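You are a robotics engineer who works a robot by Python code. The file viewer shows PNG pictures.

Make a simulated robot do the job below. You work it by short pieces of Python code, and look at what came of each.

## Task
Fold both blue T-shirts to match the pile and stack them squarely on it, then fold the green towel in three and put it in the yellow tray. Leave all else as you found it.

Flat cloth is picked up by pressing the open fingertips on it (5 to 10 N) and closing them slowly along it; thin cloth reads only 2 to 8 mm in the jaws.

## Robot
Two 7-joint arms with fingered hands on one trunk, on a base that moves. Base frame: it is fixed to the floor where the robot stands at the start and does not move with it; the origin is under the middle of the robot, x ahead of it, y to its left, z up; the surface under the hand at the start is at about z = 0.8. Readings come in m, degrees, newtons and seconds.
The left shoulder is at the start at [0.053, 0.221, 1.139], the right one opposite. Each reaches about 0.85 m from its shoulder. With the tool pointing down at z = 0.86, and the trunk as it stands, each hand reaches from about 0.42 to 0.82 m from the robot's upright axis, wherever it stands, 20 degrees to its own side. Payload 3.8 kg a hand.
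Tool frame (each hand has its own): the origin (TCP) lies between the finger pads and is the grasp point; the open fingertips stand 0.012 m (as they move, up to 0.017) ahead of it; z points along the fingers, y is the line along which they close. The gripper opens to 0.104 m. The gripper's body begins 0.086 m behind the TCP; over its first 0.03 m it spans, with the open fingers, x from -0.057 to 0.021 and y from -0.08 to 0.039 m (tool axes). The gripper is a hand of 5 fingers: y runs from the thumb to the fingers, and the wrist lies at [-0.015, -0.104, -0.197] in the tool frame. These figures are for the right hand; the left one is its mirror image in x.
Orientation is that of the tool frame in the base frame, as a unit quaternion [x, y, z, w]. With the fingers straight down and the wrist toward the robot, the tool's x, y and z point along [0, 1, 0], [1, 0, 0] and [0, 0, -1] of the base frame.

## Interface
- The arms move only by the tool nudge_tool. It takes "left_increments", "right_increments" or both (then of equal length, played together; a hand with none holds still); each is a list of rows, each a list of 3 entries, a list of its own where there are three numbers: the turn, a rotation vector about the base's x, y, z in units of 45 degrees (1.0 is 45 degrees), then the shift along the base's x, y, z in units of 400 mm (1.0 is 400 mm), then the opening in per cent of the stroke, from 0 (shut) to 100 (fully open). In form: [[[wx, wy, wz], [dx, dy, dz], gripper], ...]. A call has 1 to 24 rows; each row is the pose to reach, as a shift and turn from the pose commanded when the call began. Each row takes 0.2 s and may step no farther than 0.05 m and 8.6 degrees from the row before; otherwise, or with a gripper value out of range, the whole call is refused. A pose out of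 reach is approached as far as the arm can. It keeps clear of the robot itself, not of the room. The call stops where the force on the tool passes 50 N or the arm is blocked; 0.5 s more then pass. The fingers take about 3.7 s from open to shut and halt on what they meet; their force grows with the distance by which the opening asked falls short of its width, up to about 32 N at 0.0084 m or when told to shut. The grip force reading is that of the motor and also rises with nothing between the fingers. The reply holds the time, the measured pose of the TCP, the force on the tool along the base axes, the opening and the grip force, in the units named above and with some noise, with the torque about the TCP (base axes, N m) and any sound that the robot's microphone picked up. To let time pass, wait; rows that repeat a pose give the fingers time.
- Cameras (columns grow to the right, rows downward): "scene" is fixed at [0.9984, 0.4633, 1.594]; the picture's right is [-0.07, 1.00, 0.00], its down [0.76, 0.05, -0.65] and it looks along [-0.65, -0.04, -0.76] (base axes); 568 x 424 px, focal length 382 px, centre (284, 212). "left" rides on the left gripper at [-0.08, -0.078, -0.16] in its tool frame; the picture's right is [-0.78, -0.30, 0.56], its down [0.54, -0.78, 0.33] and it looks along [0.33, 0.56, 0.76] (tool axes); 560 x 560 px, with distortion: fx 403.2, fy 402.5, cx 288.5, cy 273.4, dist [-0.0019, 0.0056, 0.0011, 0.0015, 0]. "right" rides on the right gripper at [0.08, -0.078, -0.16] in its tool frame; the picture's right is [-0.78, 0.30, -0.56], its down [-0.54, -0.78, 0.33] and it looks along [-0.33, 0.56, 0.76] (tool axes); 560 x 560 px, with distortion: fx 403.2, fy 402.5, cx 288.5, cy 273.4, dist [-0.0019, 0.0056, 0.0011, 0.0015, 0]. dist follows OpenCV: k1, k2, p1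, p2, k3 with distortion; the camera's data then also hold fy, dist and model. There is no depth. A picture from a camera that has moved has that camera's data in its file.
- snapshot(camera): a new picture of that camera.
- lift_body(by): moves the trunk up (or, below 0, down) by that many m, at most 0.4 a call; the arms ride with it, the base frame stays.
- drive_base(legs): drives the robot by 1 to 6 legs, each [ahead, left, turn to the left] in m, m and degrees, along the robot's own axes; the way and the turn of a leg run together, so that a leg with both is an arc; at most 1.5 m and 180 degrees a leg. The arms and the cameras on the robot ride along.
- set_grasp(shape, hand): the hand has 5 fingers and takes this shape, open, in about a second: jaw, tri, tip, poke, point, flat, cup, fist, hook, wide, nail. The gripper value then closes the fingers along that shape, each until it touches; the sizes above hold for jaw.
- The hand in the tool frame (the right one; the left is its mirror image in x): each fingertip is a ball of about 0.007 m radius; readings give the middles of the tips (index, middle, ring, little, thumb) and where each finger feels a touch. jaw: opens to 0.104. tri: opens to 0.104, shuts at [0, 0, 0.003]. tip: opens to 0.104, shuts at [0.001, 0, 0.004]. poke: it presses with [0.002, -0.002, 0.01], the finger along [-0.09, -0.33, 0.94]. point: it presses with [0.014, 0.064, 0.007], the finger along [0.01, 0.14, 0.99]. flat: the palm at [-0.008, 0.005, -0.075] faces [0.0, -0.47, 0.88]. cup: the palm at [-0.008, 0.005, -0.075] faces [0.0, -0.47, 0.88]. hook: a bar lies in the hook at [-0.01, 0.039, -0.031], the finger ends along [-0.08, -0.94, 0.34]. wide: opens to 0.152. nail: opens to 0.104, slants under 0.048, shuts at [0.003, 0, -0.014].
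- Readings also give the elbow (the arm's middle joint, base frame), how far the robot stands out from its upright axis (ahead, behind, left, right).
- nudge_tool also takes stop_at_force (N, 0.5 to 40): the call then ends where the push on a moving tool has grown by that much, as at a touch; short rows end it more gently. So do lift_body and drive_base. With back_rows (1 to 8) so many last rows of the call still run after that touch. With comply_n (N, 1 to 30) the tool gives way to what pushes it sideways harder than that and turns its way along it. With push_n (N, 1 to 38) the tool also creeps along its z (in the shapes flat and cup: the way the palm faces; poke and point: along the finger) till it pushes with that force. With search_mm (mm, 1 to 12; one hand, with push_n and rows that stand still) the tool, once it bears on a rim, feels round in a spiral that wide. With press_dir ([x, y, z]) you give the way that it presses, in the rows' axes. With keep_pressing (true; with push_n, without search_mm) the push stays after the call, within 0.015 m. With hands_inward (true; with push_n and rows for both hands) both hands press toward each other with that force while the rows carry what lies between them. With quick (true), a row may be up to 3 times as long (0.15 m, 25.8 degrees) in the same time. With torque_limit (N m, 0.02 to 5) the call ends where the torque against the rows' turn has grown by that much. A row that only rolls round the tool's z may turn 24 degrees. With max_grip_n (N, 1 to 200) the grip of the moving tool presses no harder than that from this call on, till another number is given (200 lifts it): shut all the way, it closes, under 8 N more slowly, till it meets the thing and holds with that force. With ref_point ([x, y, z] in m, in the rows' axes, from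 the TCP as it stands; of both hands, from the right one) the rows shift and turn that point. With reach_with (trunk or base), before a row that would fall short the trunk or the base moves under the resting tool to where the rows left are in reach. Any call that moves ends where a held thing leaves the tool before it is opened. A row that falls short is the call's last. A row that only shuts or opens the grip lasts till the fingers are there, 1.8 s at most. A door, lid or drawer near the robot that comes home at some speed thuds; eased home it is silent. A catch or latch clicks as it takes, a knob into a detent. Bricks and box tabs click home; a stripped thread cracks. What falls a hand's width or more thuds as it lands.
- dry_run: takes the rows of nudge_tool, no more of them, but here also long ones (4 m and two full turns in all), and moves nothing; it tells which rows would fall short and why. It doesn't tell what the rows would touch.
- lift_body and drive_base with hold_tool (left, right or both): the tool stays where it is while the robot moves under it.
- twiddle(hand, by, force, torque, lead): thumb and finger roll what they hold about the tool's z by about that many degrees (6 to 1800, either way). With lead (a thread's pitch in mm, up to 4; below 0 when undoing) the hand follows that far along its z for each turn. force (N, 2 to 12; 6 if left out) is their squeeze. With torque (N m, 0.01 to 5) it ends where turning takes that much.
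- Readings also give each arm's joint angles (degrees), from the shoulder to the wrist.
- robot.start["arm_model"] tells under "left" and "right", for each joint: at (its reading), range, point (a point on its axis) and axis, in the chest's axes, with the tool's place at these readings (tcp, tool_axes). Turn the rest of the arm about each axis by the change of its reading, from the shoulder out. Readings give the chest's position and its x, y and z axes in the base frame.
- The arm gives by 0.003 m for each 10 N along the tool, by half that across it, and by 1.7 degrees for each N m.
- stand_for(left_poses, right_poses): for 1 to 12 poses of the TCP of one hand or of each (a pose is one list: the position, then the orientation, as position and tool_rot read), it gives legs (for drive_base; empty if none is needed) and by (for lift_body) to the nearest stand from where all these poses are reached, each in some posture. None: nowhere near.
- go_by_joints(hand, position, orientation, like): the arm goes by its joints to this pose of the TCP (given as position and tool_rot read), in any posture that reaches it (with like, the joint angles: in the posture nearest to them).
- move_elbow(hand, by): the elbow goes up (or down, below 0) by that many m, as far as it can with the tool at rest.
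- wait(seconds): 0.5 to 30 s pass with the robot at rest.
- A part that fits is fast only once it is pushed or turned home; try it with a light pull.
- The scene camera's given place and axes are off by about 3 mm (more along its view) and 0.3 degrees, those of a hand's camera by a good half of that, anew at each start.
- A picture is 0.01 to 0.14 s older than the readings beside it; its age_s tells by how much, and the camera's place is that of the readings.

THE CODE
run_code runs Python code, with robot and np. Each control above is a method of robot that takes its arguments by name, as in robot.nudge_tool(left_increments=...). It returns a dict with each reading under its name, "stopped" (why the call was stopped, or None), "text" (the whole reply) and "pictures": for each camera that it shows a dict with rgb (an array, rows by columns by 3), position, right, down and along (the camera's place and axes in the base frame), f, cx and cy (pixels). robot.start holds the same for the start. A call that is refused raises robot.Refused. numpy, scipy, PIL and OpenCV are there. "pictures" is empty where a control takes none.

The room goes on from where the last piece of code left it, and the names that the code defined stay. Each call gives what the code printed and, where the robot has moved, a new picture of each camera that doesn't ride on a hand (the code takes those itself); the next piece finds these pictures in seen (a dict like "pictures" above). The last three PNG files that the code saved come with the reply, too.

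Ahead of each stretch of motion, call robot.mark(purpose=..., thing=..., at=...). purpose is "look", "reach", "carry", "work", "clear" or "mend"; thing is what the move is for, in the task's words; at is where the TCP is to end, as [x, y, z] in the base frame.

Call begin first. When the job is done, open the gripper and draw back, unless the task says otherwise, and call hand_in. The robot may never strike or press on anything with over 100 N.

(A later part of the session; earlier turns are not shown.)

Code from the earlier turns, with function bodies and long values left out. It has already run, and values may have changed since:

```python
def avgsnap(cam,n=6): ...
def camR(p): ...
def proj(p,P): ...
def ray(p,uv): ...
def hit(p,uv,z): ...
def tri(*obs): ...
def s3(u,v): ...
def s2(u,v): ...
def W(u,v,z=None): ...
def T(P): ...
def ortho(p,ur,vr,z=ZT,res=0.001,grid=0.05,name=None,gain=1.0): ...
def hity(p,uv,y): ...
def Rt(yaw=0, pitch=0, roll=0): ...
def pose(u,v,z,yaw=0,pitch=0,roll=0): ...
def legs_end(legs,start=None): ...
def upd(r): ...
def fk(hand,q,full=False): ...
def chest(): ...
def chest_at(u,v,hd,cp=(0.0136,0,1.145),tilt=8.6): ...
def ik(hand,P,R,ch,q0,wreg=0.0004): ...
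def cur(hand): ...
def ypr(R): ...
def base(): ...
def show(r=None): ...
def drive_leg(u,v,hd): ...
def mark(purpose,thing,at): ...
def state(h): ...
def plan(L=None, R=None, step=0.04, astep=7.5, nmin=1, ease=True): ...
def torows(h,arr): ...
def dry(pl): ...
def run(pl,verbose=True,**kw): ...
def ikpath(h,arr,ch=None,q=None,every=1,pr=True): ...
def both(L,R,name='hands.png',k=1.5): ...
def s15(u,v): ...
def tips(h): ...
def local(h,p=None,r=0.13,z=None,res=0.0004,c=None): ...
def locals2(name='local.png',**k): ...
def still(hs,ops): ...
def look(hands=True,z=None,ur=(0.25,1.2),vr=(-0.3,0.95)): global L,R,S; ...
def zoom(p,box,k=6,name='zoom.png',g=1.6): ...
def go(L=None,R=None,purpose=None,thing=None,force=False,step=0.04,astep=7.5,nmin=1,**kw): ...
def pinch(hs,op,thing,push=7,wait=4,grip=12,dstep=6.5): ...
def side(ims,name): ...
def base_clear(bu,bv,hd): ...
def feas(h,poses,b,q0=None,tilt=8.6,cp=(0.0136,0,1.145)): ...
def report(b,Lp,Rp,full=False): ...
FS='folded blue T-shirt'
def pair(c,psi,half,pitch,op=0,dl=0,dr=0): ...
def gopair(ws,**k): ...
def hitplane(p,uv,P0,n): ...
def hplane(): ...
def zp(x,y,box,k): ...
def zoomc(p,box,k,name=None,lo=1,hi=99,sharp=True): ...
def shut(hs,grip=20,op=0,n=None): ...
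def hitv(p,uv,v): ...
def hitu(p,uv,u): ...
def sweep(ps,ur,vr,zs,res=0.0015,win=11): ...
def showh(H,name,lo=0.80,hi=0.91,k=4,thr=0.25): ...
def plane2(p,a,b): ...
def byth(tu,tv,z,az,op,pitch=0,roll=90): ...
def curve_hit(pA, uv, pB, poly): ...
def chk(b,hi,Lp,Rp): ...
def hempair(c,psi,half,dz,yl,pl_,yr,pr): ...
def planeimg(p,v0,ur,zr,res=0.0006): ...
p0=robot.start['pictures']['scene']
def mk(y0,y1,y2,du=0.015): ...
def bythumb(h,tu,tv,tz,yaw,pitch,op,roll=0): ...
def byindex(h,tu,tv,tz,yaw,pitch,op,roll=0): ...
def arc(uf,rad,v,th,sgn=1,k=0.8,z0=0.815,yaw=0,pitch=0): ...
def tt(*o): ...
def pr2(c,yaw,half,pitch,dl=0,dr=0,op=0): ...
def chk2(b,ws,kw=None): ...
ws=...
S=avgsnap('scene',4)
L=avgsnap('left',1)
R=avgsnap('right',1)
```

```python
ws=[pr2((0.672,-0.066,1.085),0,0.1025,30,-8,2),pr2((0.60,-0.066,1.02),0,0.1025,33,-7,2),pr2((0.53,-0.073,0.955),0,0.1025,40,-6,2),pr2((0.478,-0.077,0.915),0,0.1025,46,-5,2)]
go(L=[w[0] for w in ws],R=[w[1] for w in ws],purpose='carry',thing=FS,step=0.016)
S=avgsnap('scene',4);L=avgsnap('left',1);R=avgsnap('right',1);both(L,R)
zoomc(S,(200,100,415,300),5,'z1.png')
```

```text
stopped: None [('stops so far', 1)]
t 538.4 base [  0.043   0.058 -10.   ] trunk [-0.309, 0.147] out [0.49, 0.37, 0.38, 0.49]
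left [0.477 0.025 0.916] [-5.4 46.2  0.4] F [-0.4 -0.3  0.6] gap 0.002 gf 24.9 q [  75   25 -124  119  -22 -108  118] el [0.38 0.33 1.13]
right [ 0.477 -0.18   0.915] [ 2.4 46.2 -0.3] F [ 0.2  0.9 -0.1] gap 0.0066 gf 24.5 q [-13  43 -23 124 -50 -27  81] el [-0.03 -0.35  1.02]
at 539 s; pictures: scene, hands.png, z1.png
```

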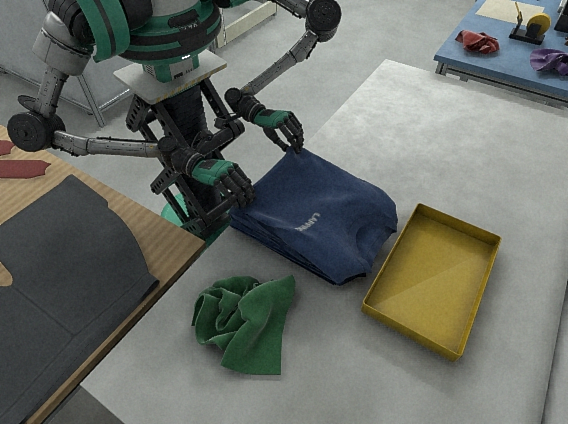

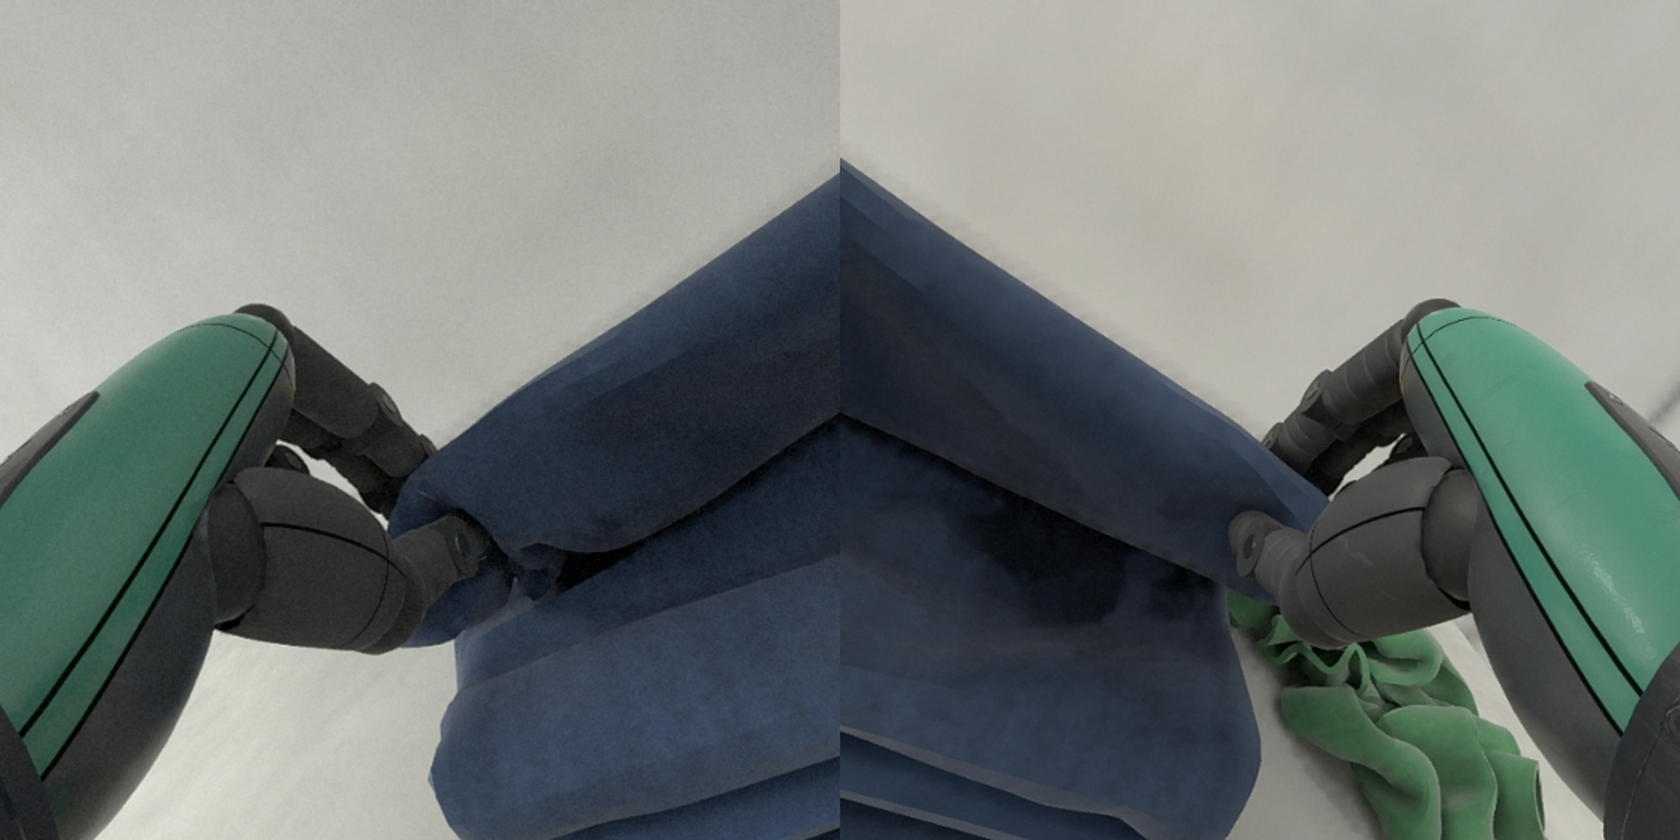

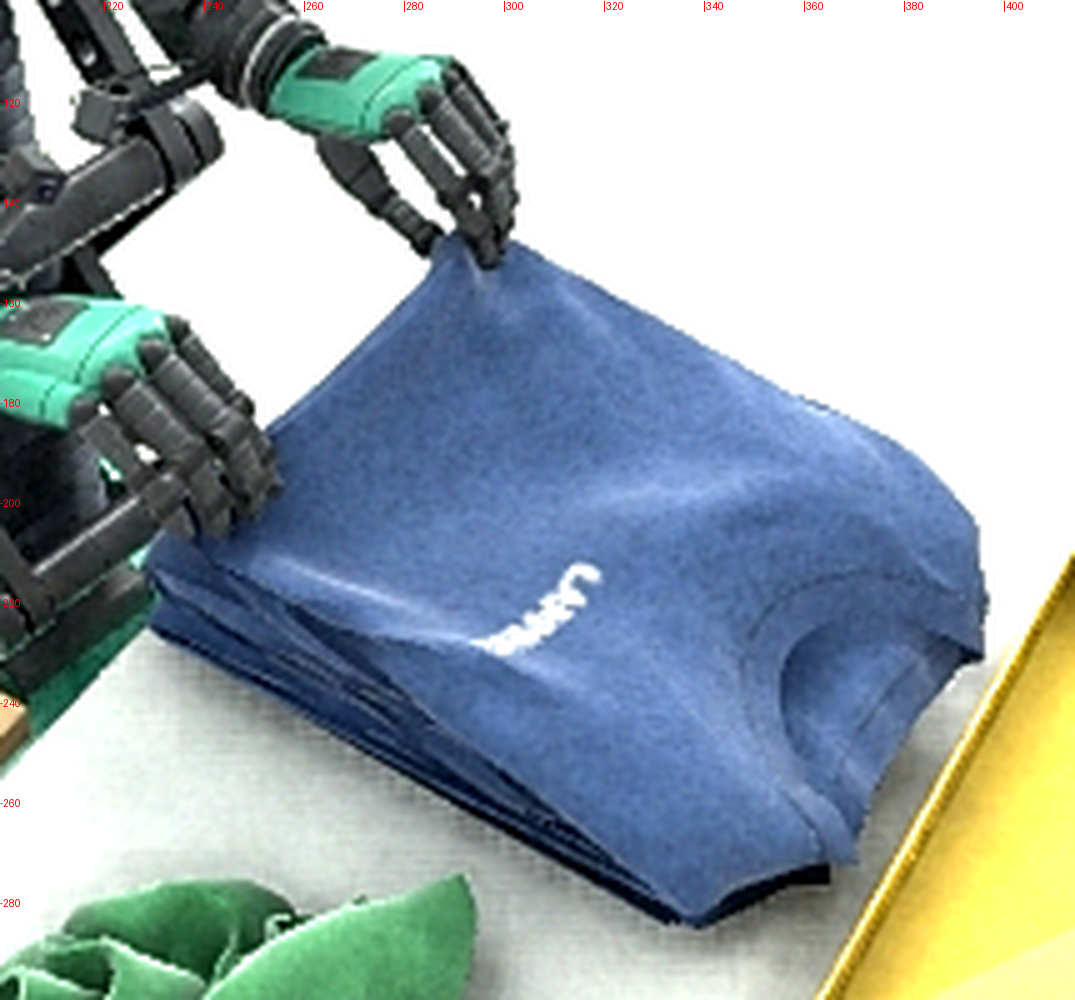

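```python
ws=[pr2((0.462,-0.076,0.899),0,0.1025,46,-4,2)]
go(L=[w[0] for w in ws],R=[w[1] for w in ws],purpose='carry',thing=FS,step=0.008)
mark('clear',FS,(0.46,-0.178,0.912))
aL=[];aR=[]
for o,dz in ((8,0.001),(16,0.004),(24,0.007),(32,0.010),(38,0.012),(38,0.012),(38,0.012)):
    a,b_=pr2((0.462,-0.076,0.899+dz),0,0.1025,46,-4,2,op=o); aL.append(a);aR.append(b_)
run({'left':np.array(aL,float),'right':np.array(aR,float)})
for h in ('left','right'): print(tips(h).round(3))
S=avgsnap('scene',4);L=avgsnap('left',1);R=avgsnap('right',1);both(L,R)
zoomc(S,(200,100,415,300),5,'z1.png')
```

```text
stopped: None [('stops so far', 1)]
t 540.2 base [  0.043   0.058 -10.   ] trunk [-0.309, 0.147] out [0.48, 0.37, 0.39, 0.48]
left [0.462 0.027 0.899] [-3.8 45.7 -0.1] F [ 0.  -0.4  0.7] gap 0.002 gf 24.9 q [  66   26 -119  117  -28 -108  115] el [0.36 0.33 1.1 ]
right [ 0.463 -0.179  0.899] [ 2.2 46.2 -0.2] F [0.4 1.1 0.1] gap 0.0066 gf 25.4 q [-17  40 -21 123 -56 -24  85] el [-0.05 -0.33  1.01]
stopped: None [('left_mean force', [-0.55, -0.25, 0.61]), ('right_mean force', [-0.36, 0.08, 0.11]), ('stops so far', 1)]
t 541.9 base [  0.043   0.058 -10.   ] trunk [-0.309, 0.147] out [0.49, 0.37, 0.4, 0.49]
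left [0.462 0.027 0.911] [-4.  46.   0.2] F [-0.6  0.4  0.6] gap 0.0372 gf 0.1 q [  61   29 -113  119  -33 -106  108] el [0.35 0.35 1.08]
right [ 0.461 -0.179  0.912] [ 1.9 45.9  0.3] F [-0.1  0.4  0.1] gap 0.0383 gf 0.1 q [-17  43 -22 125 -52 -26  83] el [-0.05 -0.34  1.02]
[[0.482 0.02  0.926]
 [0.484 0.036 0.927]
 [0.483 0.053 0.931]
 [0.476 0.067 0.94 ]
 [0.444 0.029 0.888]]
[[ 0.482 -0.172  0.927]
 [ 0.483 -0.189  0.928]
 [ 0.482 -0.206  0.931]
 [ 0.475 -0.221  0.94 ]
 [ 0.445 -0.179  0.89 ]]
at 542 s; pictures: scene, hands.png, z1.png
```

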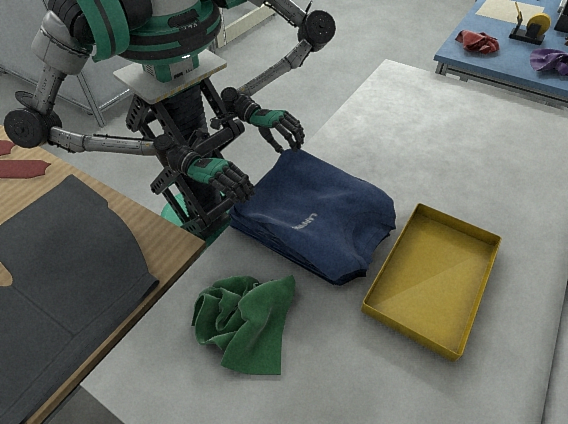

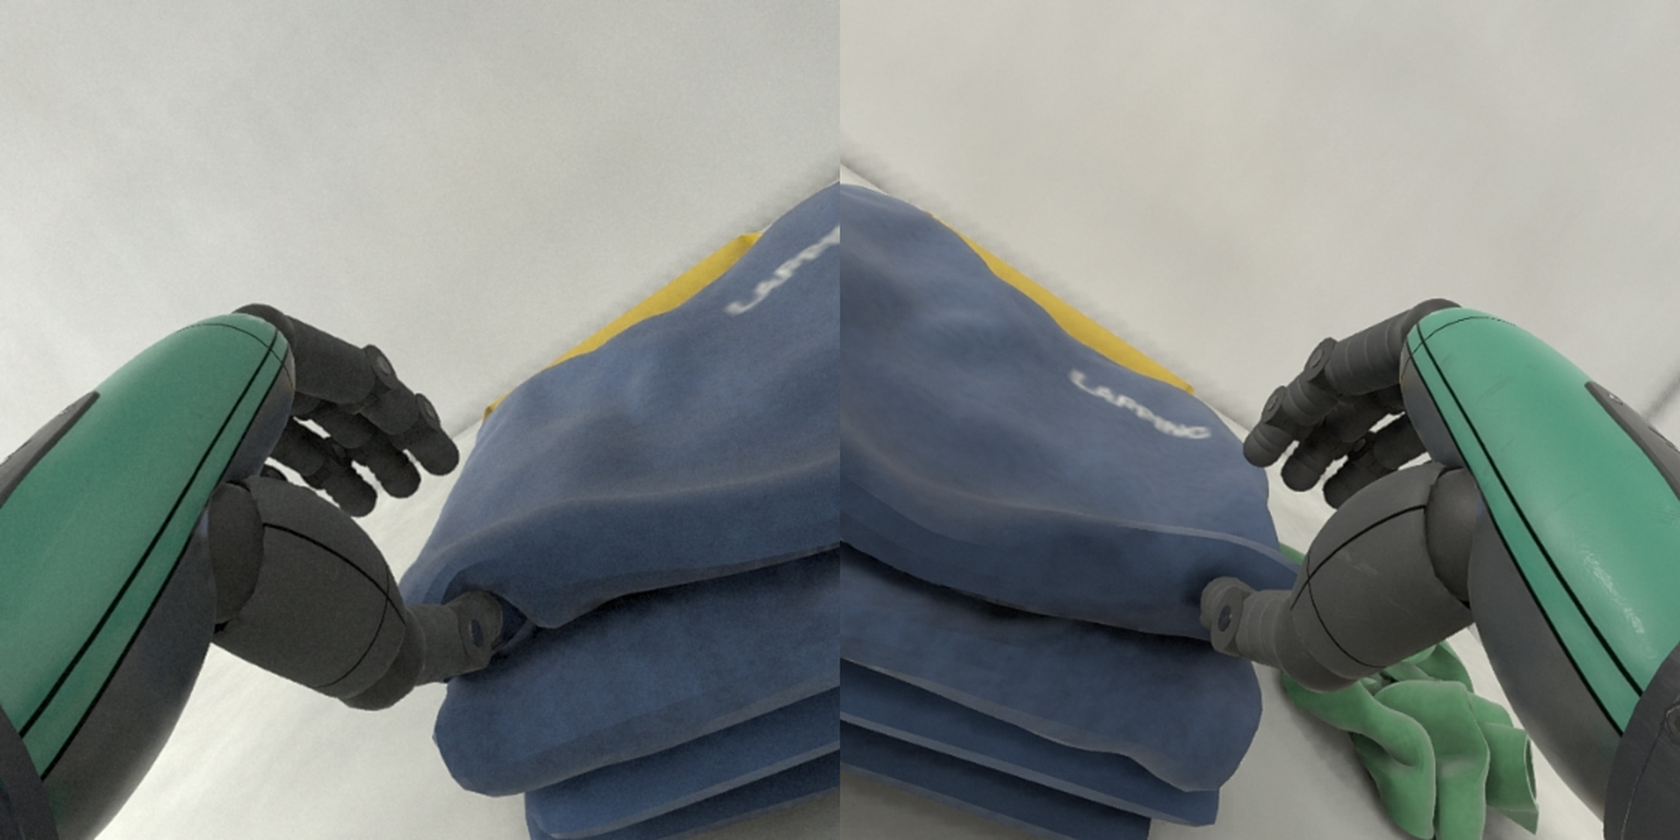

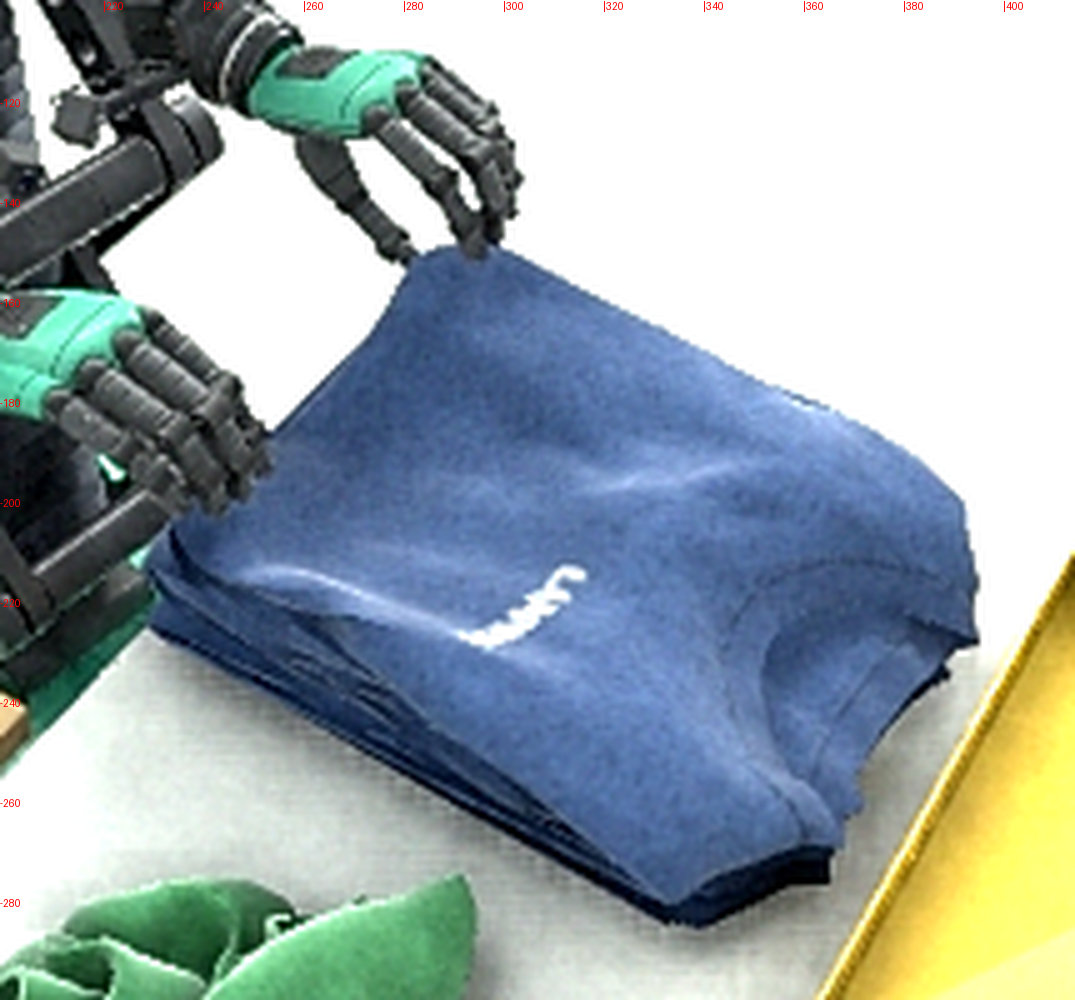

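```python
mark('clear',FS,(0.39,-0.179,0.912))
b=base()
r=robot.drive_base(legs=[drive_leg(b[0]-0.07,b[1],b[2])]); upd(r); show(r)
S=avgsnap('scene',6);L=avgsnap('left',1);R=avgsnap('right',1);both(L,R)
zoomc(S,(200,120,415,300),5,'z1.png')
zoomc(S,(180,260,310,385),8,'z2.png')
```

```text
stopped: None [('stops so far', 1)]
t 543.6 base [-0.021  0.059 -9.6  ] trunk [-0.309, 0.147] out [0.49, 0.34, 0.4, 0.49]
left [0.393 0.026 0.91 ] [-4.1 45.9  0.2] F [-0.3  0.2  0.5] gap 0.0376 gf 0.1 q [  61   29 -113  119  -33 -106  109] el [0.28 0.35 1.08]
right [ 0.393 -0.18   0.911] [ 1.8 45.8  0.3] F [-0.   0.4  0.5] gap 0.0385 gf 0.0 q [-17  43 -22 125 -52 -26  83] el [-0.12 -0.34  1.02]
at 544 s; pictures: scene, hands.png, z1.png, z2.png
```

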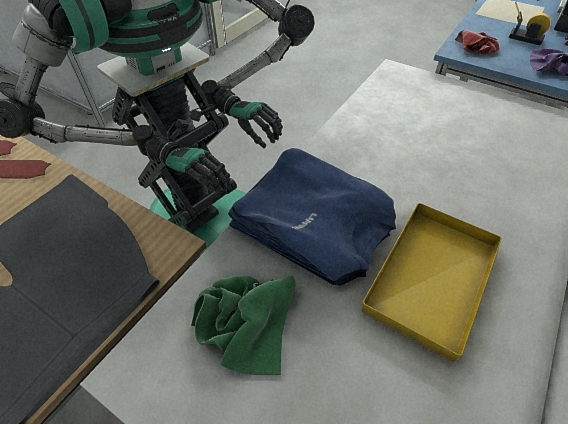

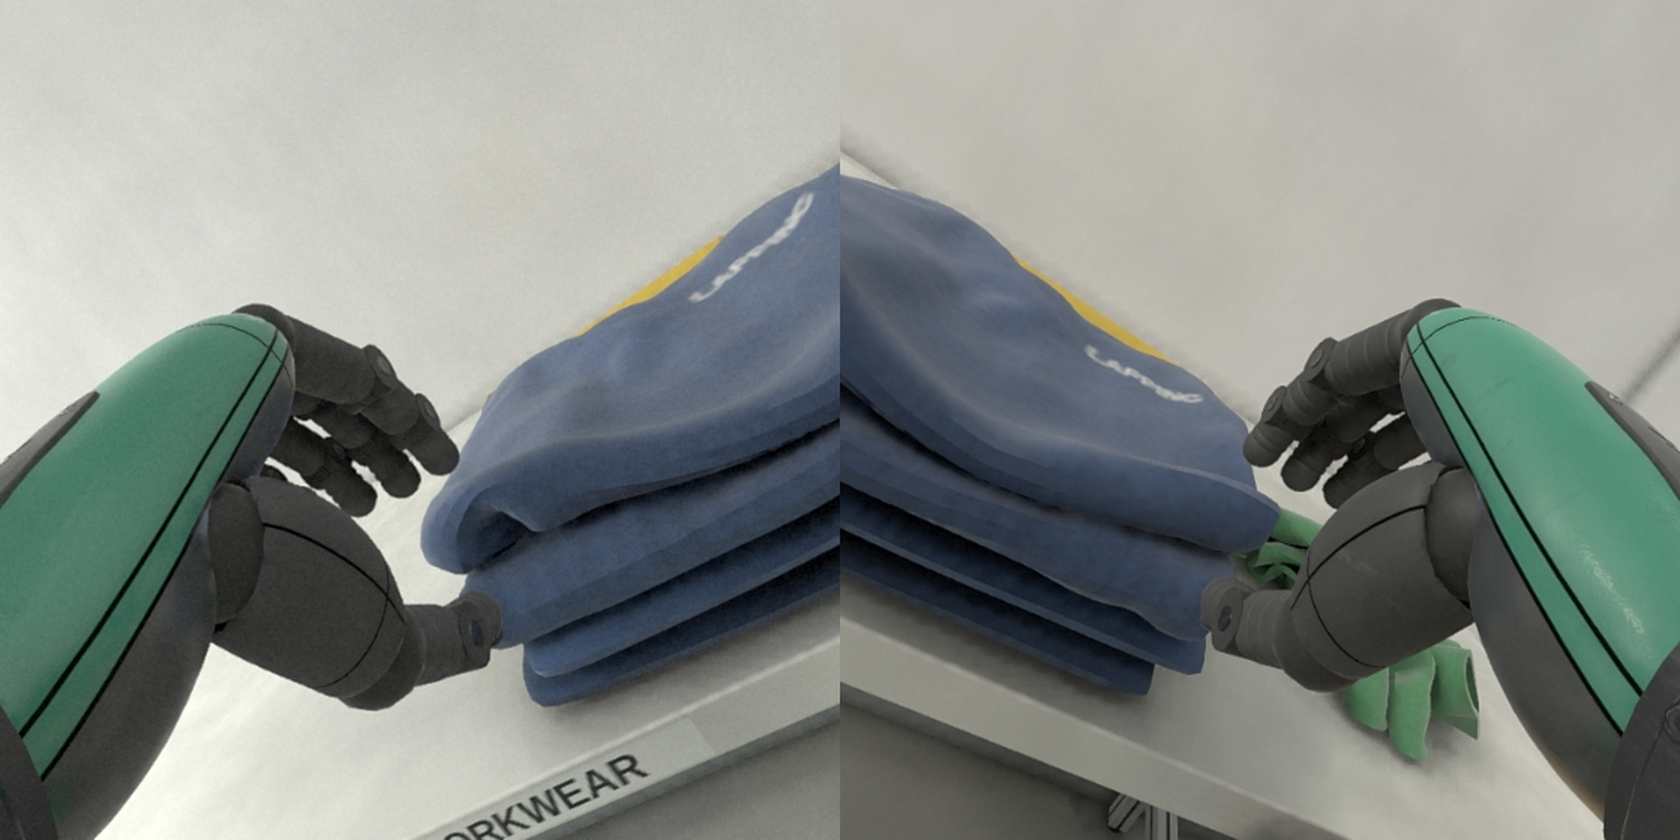

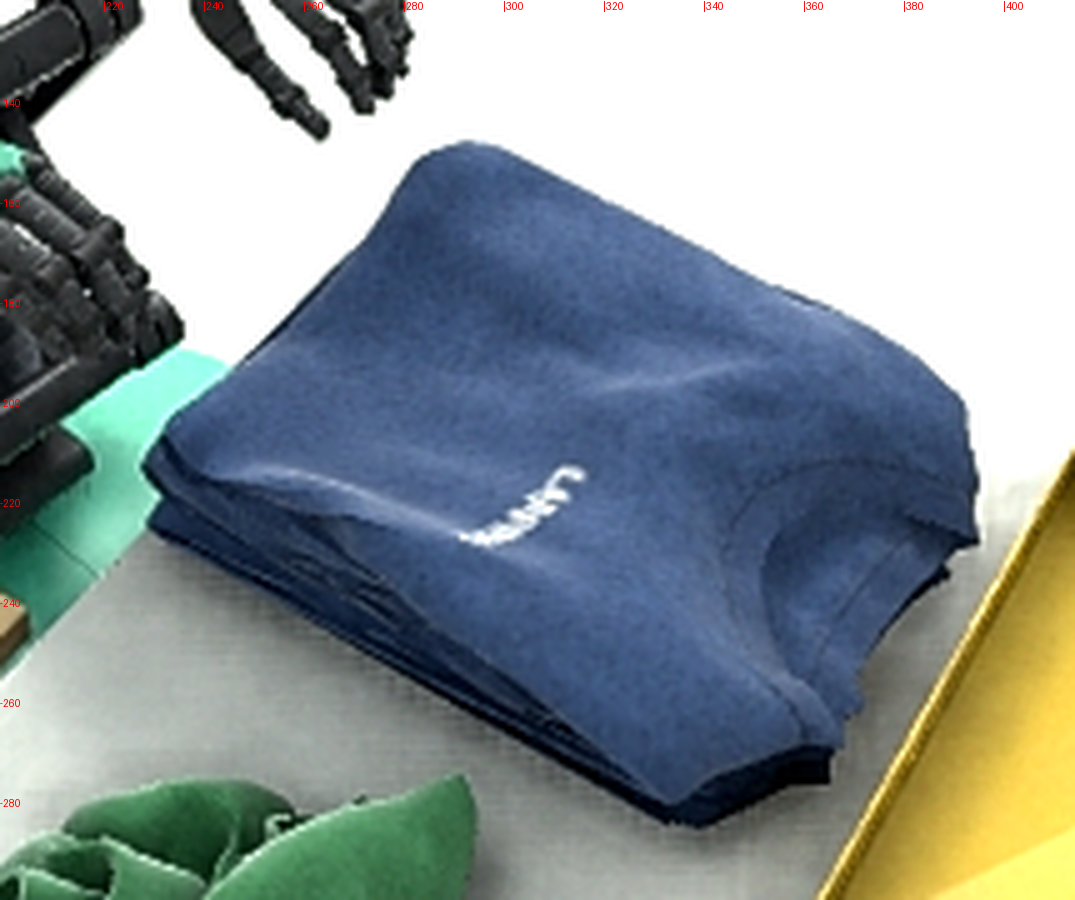

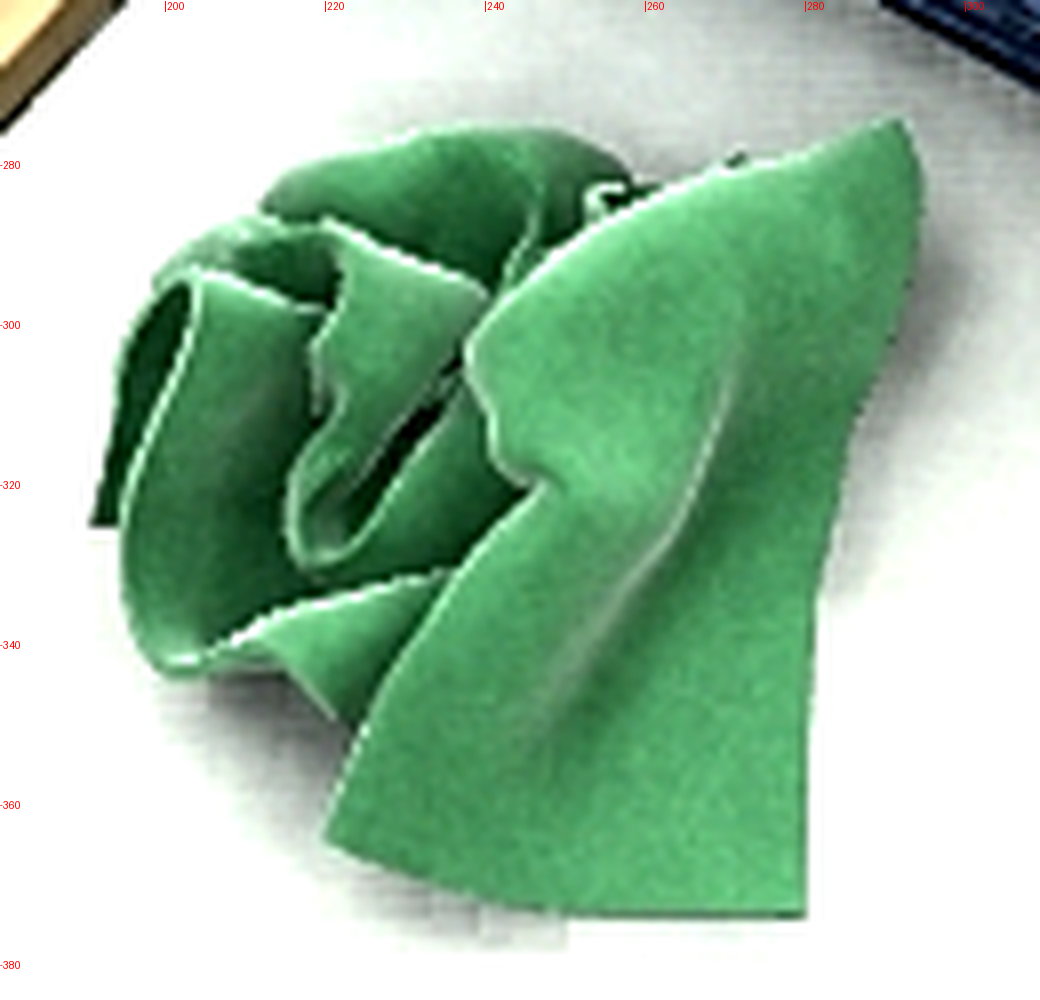

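```python
p,e=tri((L,(463,198)),(R,(167,237)),(S,(315.5,214))); print('logo L',T(p).round(3),np.round(e,4))
p,e=tri((L,(538,135)),(R,(238,266)),(S,(293,227))); print('logo G',T(p).round(3),np.round(e,4))
p,e=tri((R,(292,342)),(S,(232,205))); print('s2 foldR',T(p).round(3),np.round(e,4))
p,e=tri((R,(242,422)),(S,(228,213))); print('s1 foldR',T(p).round(3),np.round(e,4))
p,e=tri((R,(240,447)),(S,(229,224))); print('p foldR',T(p).round(3),np.round(e,4))
p,e=tri((L,(286,335)),(S,(291,148))); print('s2 foldL',T(p).round(3),np.round(e,4))
for nm,uv in [('neckR',(368,268)),('neckL',(395,227.5)),('shR',(333,279)),('shL',(391,199))]:
    print(nm,[T(hit(S,uv,z)).round(3) for z in (0.855,0.87,0.885)])
ortho(S,(0.35,0.9),(-0.3,0.15),z=0.885,name='map.png',gain=1.6)
```

```text
logo L [ 0.624 -0.108  0.875] [0.0019 0.0052 0.0071]
logo G [ 0.605 -0.18   0.89 ] [0.0033 0.0027 0.0049]
s2 foldR [ 0.449 -0.206  0.901] [0.002 0.002]
s1 foldR [ 0.425 -0.201  0.851] [0.0025 0.0025]
p foldR [ 0.436 -0.216  0.829] [0.0028 0.0028]
s2 foldL [0.458 0.051 0.902] [0.0004 0.0004]
neckR [array([ 0.796, -0.158,  0.855]), array([ 0.798, -0.168,  0.87 ]), array([ 0.8  , -0.178,  0.885])]
neckL [array([ 0.803, -0.015,  0.855]), array([ 0.804, -0.028,  0.87 ]), array([ 0.806, -0.041,  0.885])]
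shR [array([ 0.743, -0.226,  0.855]), array([ 0.746, -0.235,  0.87 ]), array([ 0.749, -0.243,  0.885])]
shL [array([0.757, 0.068, 0.855]), array([0.76 , 0.054, 0.87 ]), array([0.763, 0.039, 0.885])]
at 544 s; pictures: map.png
```

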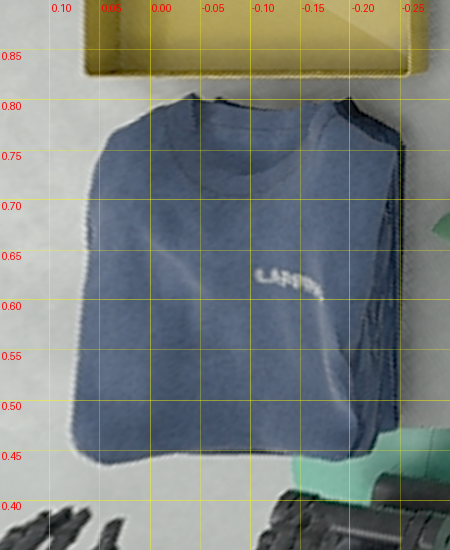

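```python
Lw=[byindex('left',0.445,0.005,0.945,-2,34,38),byindex('left',0.472,0.0,0.918,0,24,38)]
Rw=[byindex('right',0.445,-0.158,0.945,0,34,38),byindex('right',0.47,-0.153,0.918,0,24,38)]
pl=plan(L=Lw,R=Rw); print(dry(pl))
Lw=[byindex('left',0.445,0.015,0.945,-8,34,38),byindex('left',0.472,0.012,0.918,-10,24,38)]
Rw=[byindex('right',0.445,-0.165,0.945,6,34,38),byindex('right',0.47,-0.163,0.918,10,24,38)]
pl=plan(L=Lw,R=Rw); print(dry(pl)); print(np.round(Lw,3),np.round(Rw,3))
```

```text
[('every row is in reach', '')]
[('every row is in reach', '')]
[[  0.422   0.024   0.933  -8.     34.      0.     38.   ]
 [  0.447   0.022   0.911 -10.     24.      0.     38.   ]] [[ 0.421 -0.174  0.933  6.    34.     0.    38.   ]
 [ 0.445 -0.173  0.911 10.    24.     0.    38.   ]]
at 544 s; pictures: scene
```

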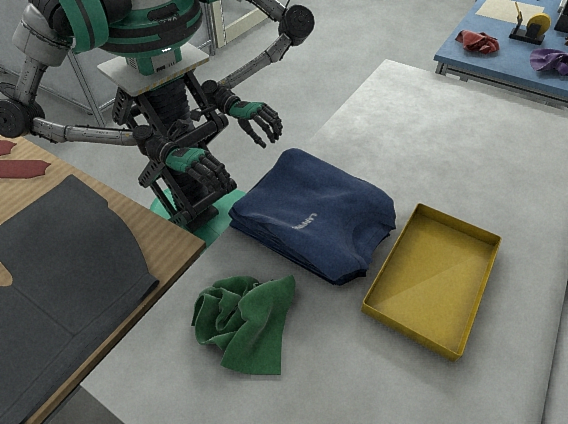

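```python
Lw=[byindex('left',0.447,0.015,0.94,-6,32,50),byindex('left',0.474,0.008,0.922,-8,17,62)]
Rw=[byindex('right',0.447,-0.167,0.94,5,32,50),byindex('right',0.471,-0.163,0.922,8,17,62)]
go(L=Lw,R=Rw,purpose='reach',thing=FS)
Lw=[byindex('left',0.472,0.008,0.862,-8,17,62)]
Rw=[byindex('right',0.469,-0.163,0.862,8,17,62)]
go(L=Lw,R=Rw,purpose='work',thing=FS,step=0.008,stop_at_force=4)
for h in ('left','right'): print(tips(h).round(3))
S=avgsnap('scene',4);L=avgsnap('left',1);R=avgsnap('right',1);both(L,R)
zoomc(S,(200,120,415,300),5,'z1.png')
```

```text
stopped: None [('stops so far', 1)]
t 545.8 base [-0.021  0.059 -9.6  ] trunk [-0.309, 0.147] out [0.55, 0.34, 0.43, 0.53]
left [0.435 0.019 0.914] [-8.1 17.2  0.2] F [-0.5  0.2  0.9] gap 0.0651 gf 0.1 q [ 69  36 -96 120   8 -84  95] el [0.29 0.38 1.13]
right [ 0.433 -0.173  0.915] [ 7.9 16.8  0.1] F [-0.   0.1  0.4] gap 0.0638 gf 0.1 q [ 26  56 -45 122  19 -49  46] el [ 0.01 -0.41  1.08]
stopped: None [('stops so far', 1)]
t 548.9 base [-0.021  0.059 -9.6  ] trunk [-0.309, 0.147] out [0.55, 0.34, 0.42, 0.52]
left [0.435 0.019 0.856] [-8.1 17.2 -0.1] F [-0.8  0.4  3.8] gap 0.0662 gf 0.1 q [  64   35 -100  114    1  -80   99] el [0.28 0.37 1.1 ]
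right [ 0.431 -0.175  0.855] [ 7.9 17.1 -0.1] F [-0.3  0.2  2.4] gap 0.064 gf 0.2 q [ 20  52 -46 115  11 -42  47] el [ 0.01 -0.39  1.05]
[[0.473 0.008 0.863]
 [0.475 0.025 0.864]
 [0.478 0.041 0.867]
 [0.477 0.056 0.88 ]
 [0.398 0.024 0.841]]
[[ 0.468 -0.164  0.862]
 [ 0.471 -0.181  0.862]
 [ 0.472 -0.198  0.867]
 [ 0.473 -0.213  0.879]
 [ 0.394 -0.181  0.84 ]]
at 549 s; pictures: scene, hands.png, z1.png
```

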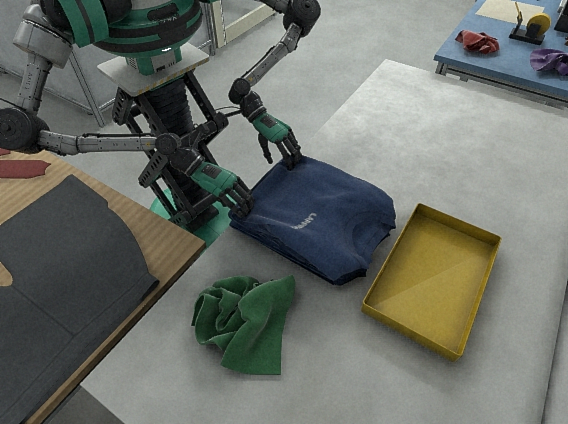

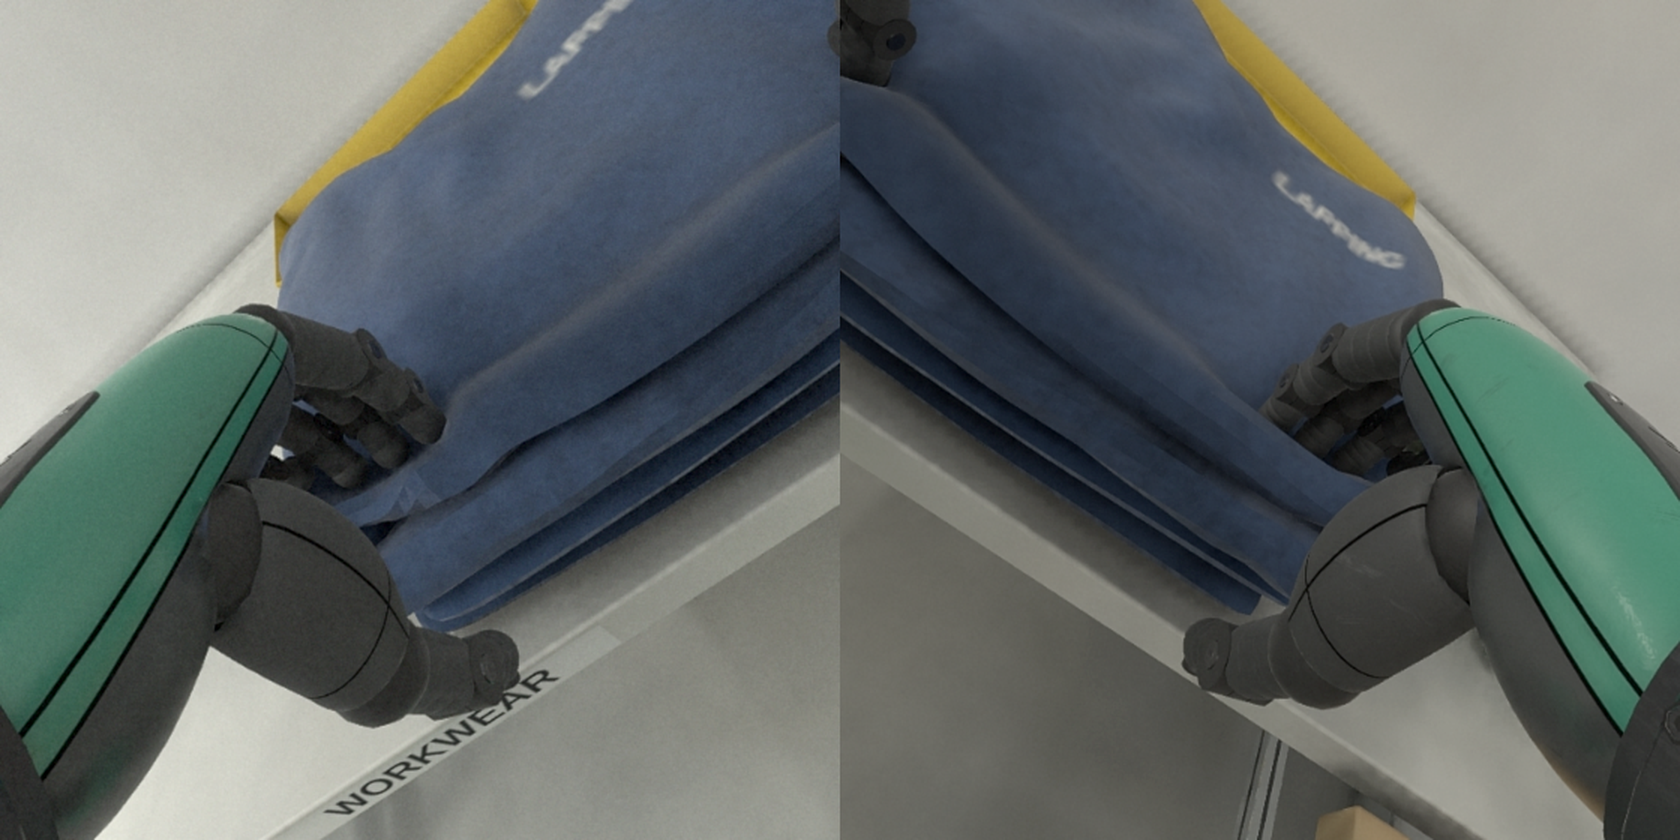

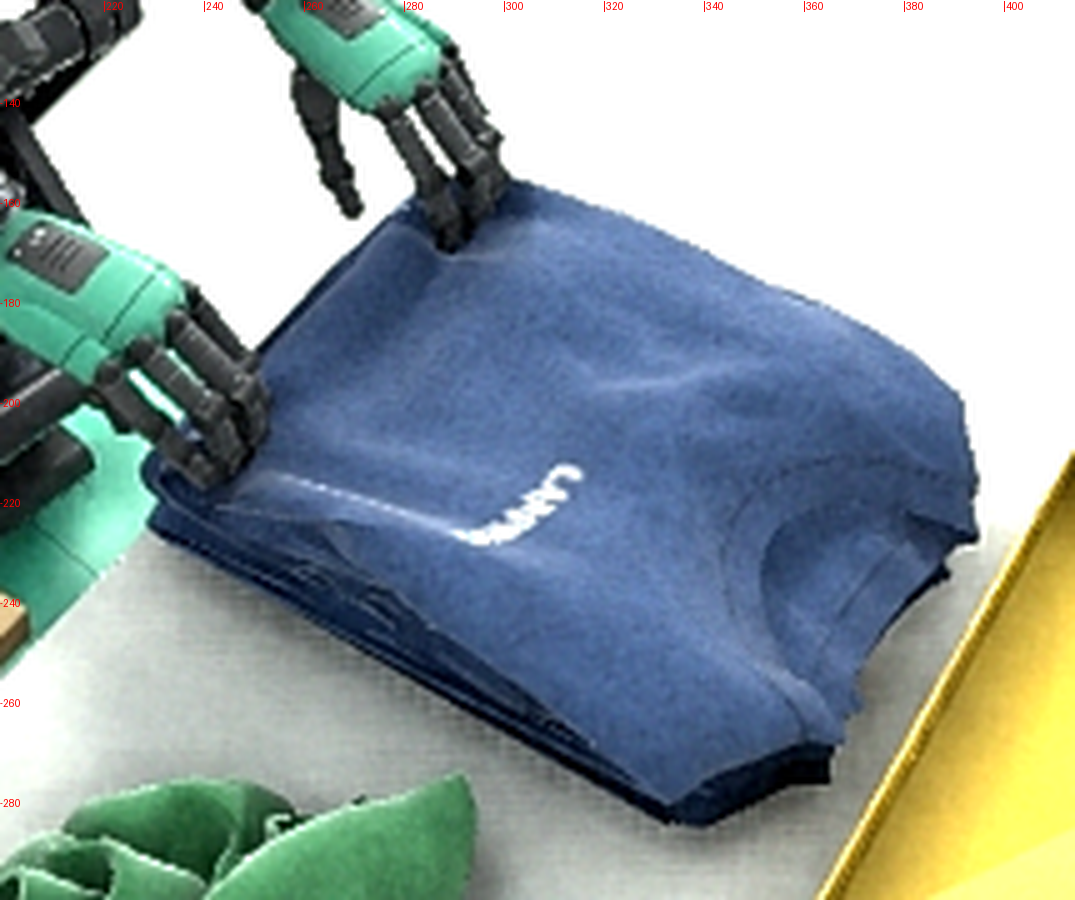

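```python
GT='green towel'
print(base_clear(0.16,0.06,8),base_clear(0.18,0.06,15))
Lw=[(0.433,0.019,0.93,-8,17,0,62),(0.42,0.06,0.99,-10,15,0,55),(0.42,0.14,1.04,-14,12,0,45)]
Rw=[(0.43,-0.175,0.93,8,17,0,62),(0.41,-0.27,0.985,-12,10,0,55),(0.33,-0.43,1.0,-42,0,0,42)]
go(L=Lw,R=Rw,purpose='clear',thing=FS)
mark('reach',GT,(0.64,-0.30,1.0))
r=robot.drive_base(legs=[drive_leg(0.16,0.06,8)]); upd(r); show(r)
S=avgsnap('scene',4);L=avgsnap('left',1);R=avgsnap('right',2);both(L,R)
zoomc(S,(200,120,415,300),5,'z1.png')
```

```text
(np.float64(0.072), np.float64(0.113)) (np.float64(0.073), np.float64(0.08))
stopped: None [('stops so far', 1)]
t 551.6 base [-0.021  0.059 -9.6  ] trunk [-0.309, 0.147] out [0.48, 0.34, 0.55, 0.58]
left [0.42  0.14  1.039] [-13.8  12.   -0. ] F [-0.8 -0.1  0.7] gap 0.0471 gf 0.0 q [ 79  70 -81 142  37 -74  74] el [0.21 0.51 1.21]
right [ 0.331 -0.43   1.   ] [-42.1   0.3   0.4] F [-0.1  0.2  0.2] gap 0.0427 gf 0.0 q [ 21  99 -29 124  54 -62  76] el [-0.07 -0.45  1.27]
stopped: None [('stops so far', 1)]
t 554.0 base [0.159 0.06  7.7  ] trunk [-0.309, 0.148] out [0.49, 0.37, 0.55, 0.58]
left [0.556 0.267 1.038] [ 3.3 11.9 -0. ] F [-0.8 -0.1  0.9] gap 0.0471 gf 0.0 q [ 79  70 -81 142  37 -75  74] el [0.24 0.56 1.21]
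right [ 0.639 -0.304  1.   ] [-24.8   0.1   0.2] F [0.1 0.  0.1] gap 0.0429 gf 0.0 q [ 21  99 -28 124  54 -63  76] el [ 0.26 -0.44  1.27]
at 554 s; pictures: scene, hands.png, z1.png
```

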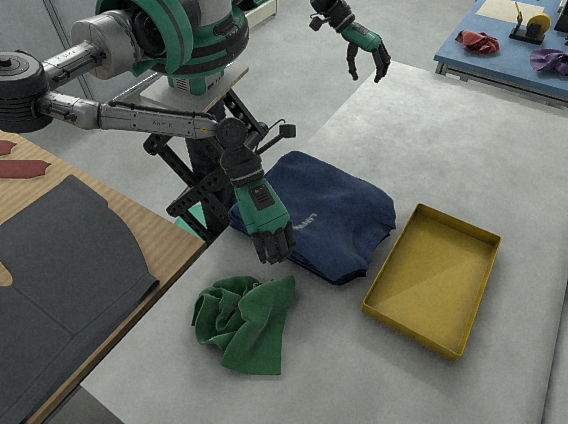

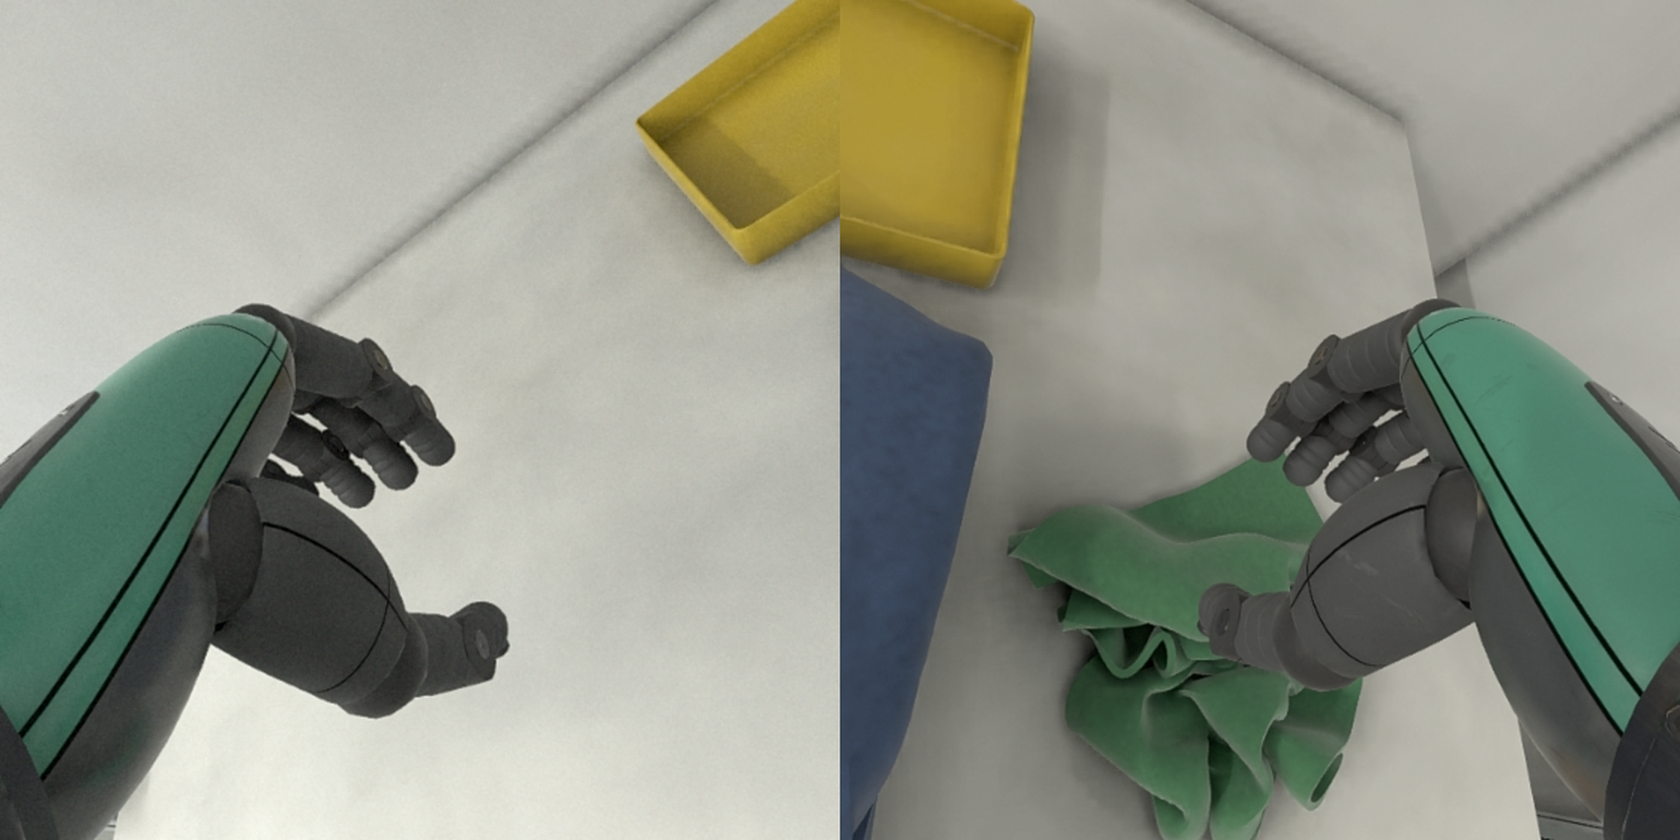

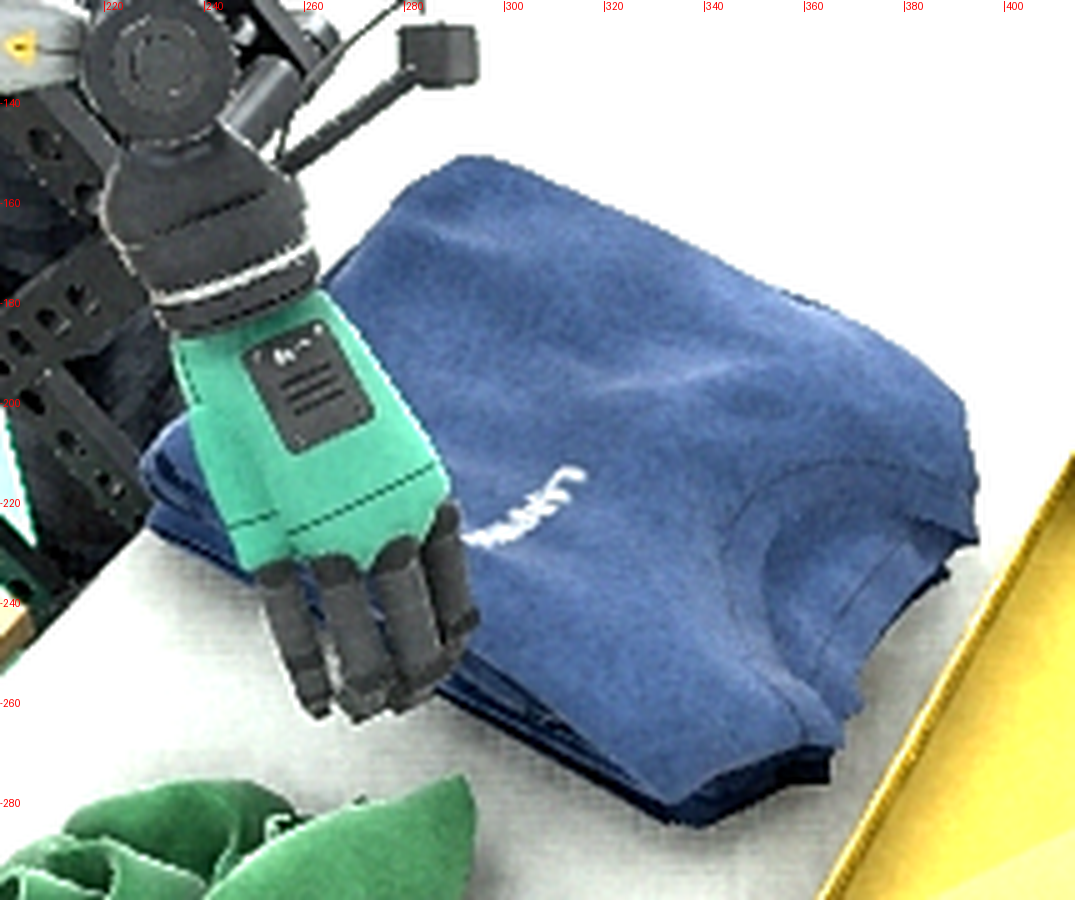

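```python
zoomc(R,(90,280,380,560),4,'z1.png')
ortho(S,(0.42,0.82),(-0.58,-0.2),z=0.803,res=0.0005,name='map.png',gain=1.5)
print(T(hit(S,(280,374),0.802)).round(3),T(hit(S,(220,364.5),0.81)).round(3),T(hit(S,(190.5,325),0.802)).round(3))
```

```text
[ 0.746 -0.446  0.802] [ 0.636 -0.498  0.81 ] [ 0.526 -0.465  0.802]
at 554 s; pictures: z1.png, map.png
```

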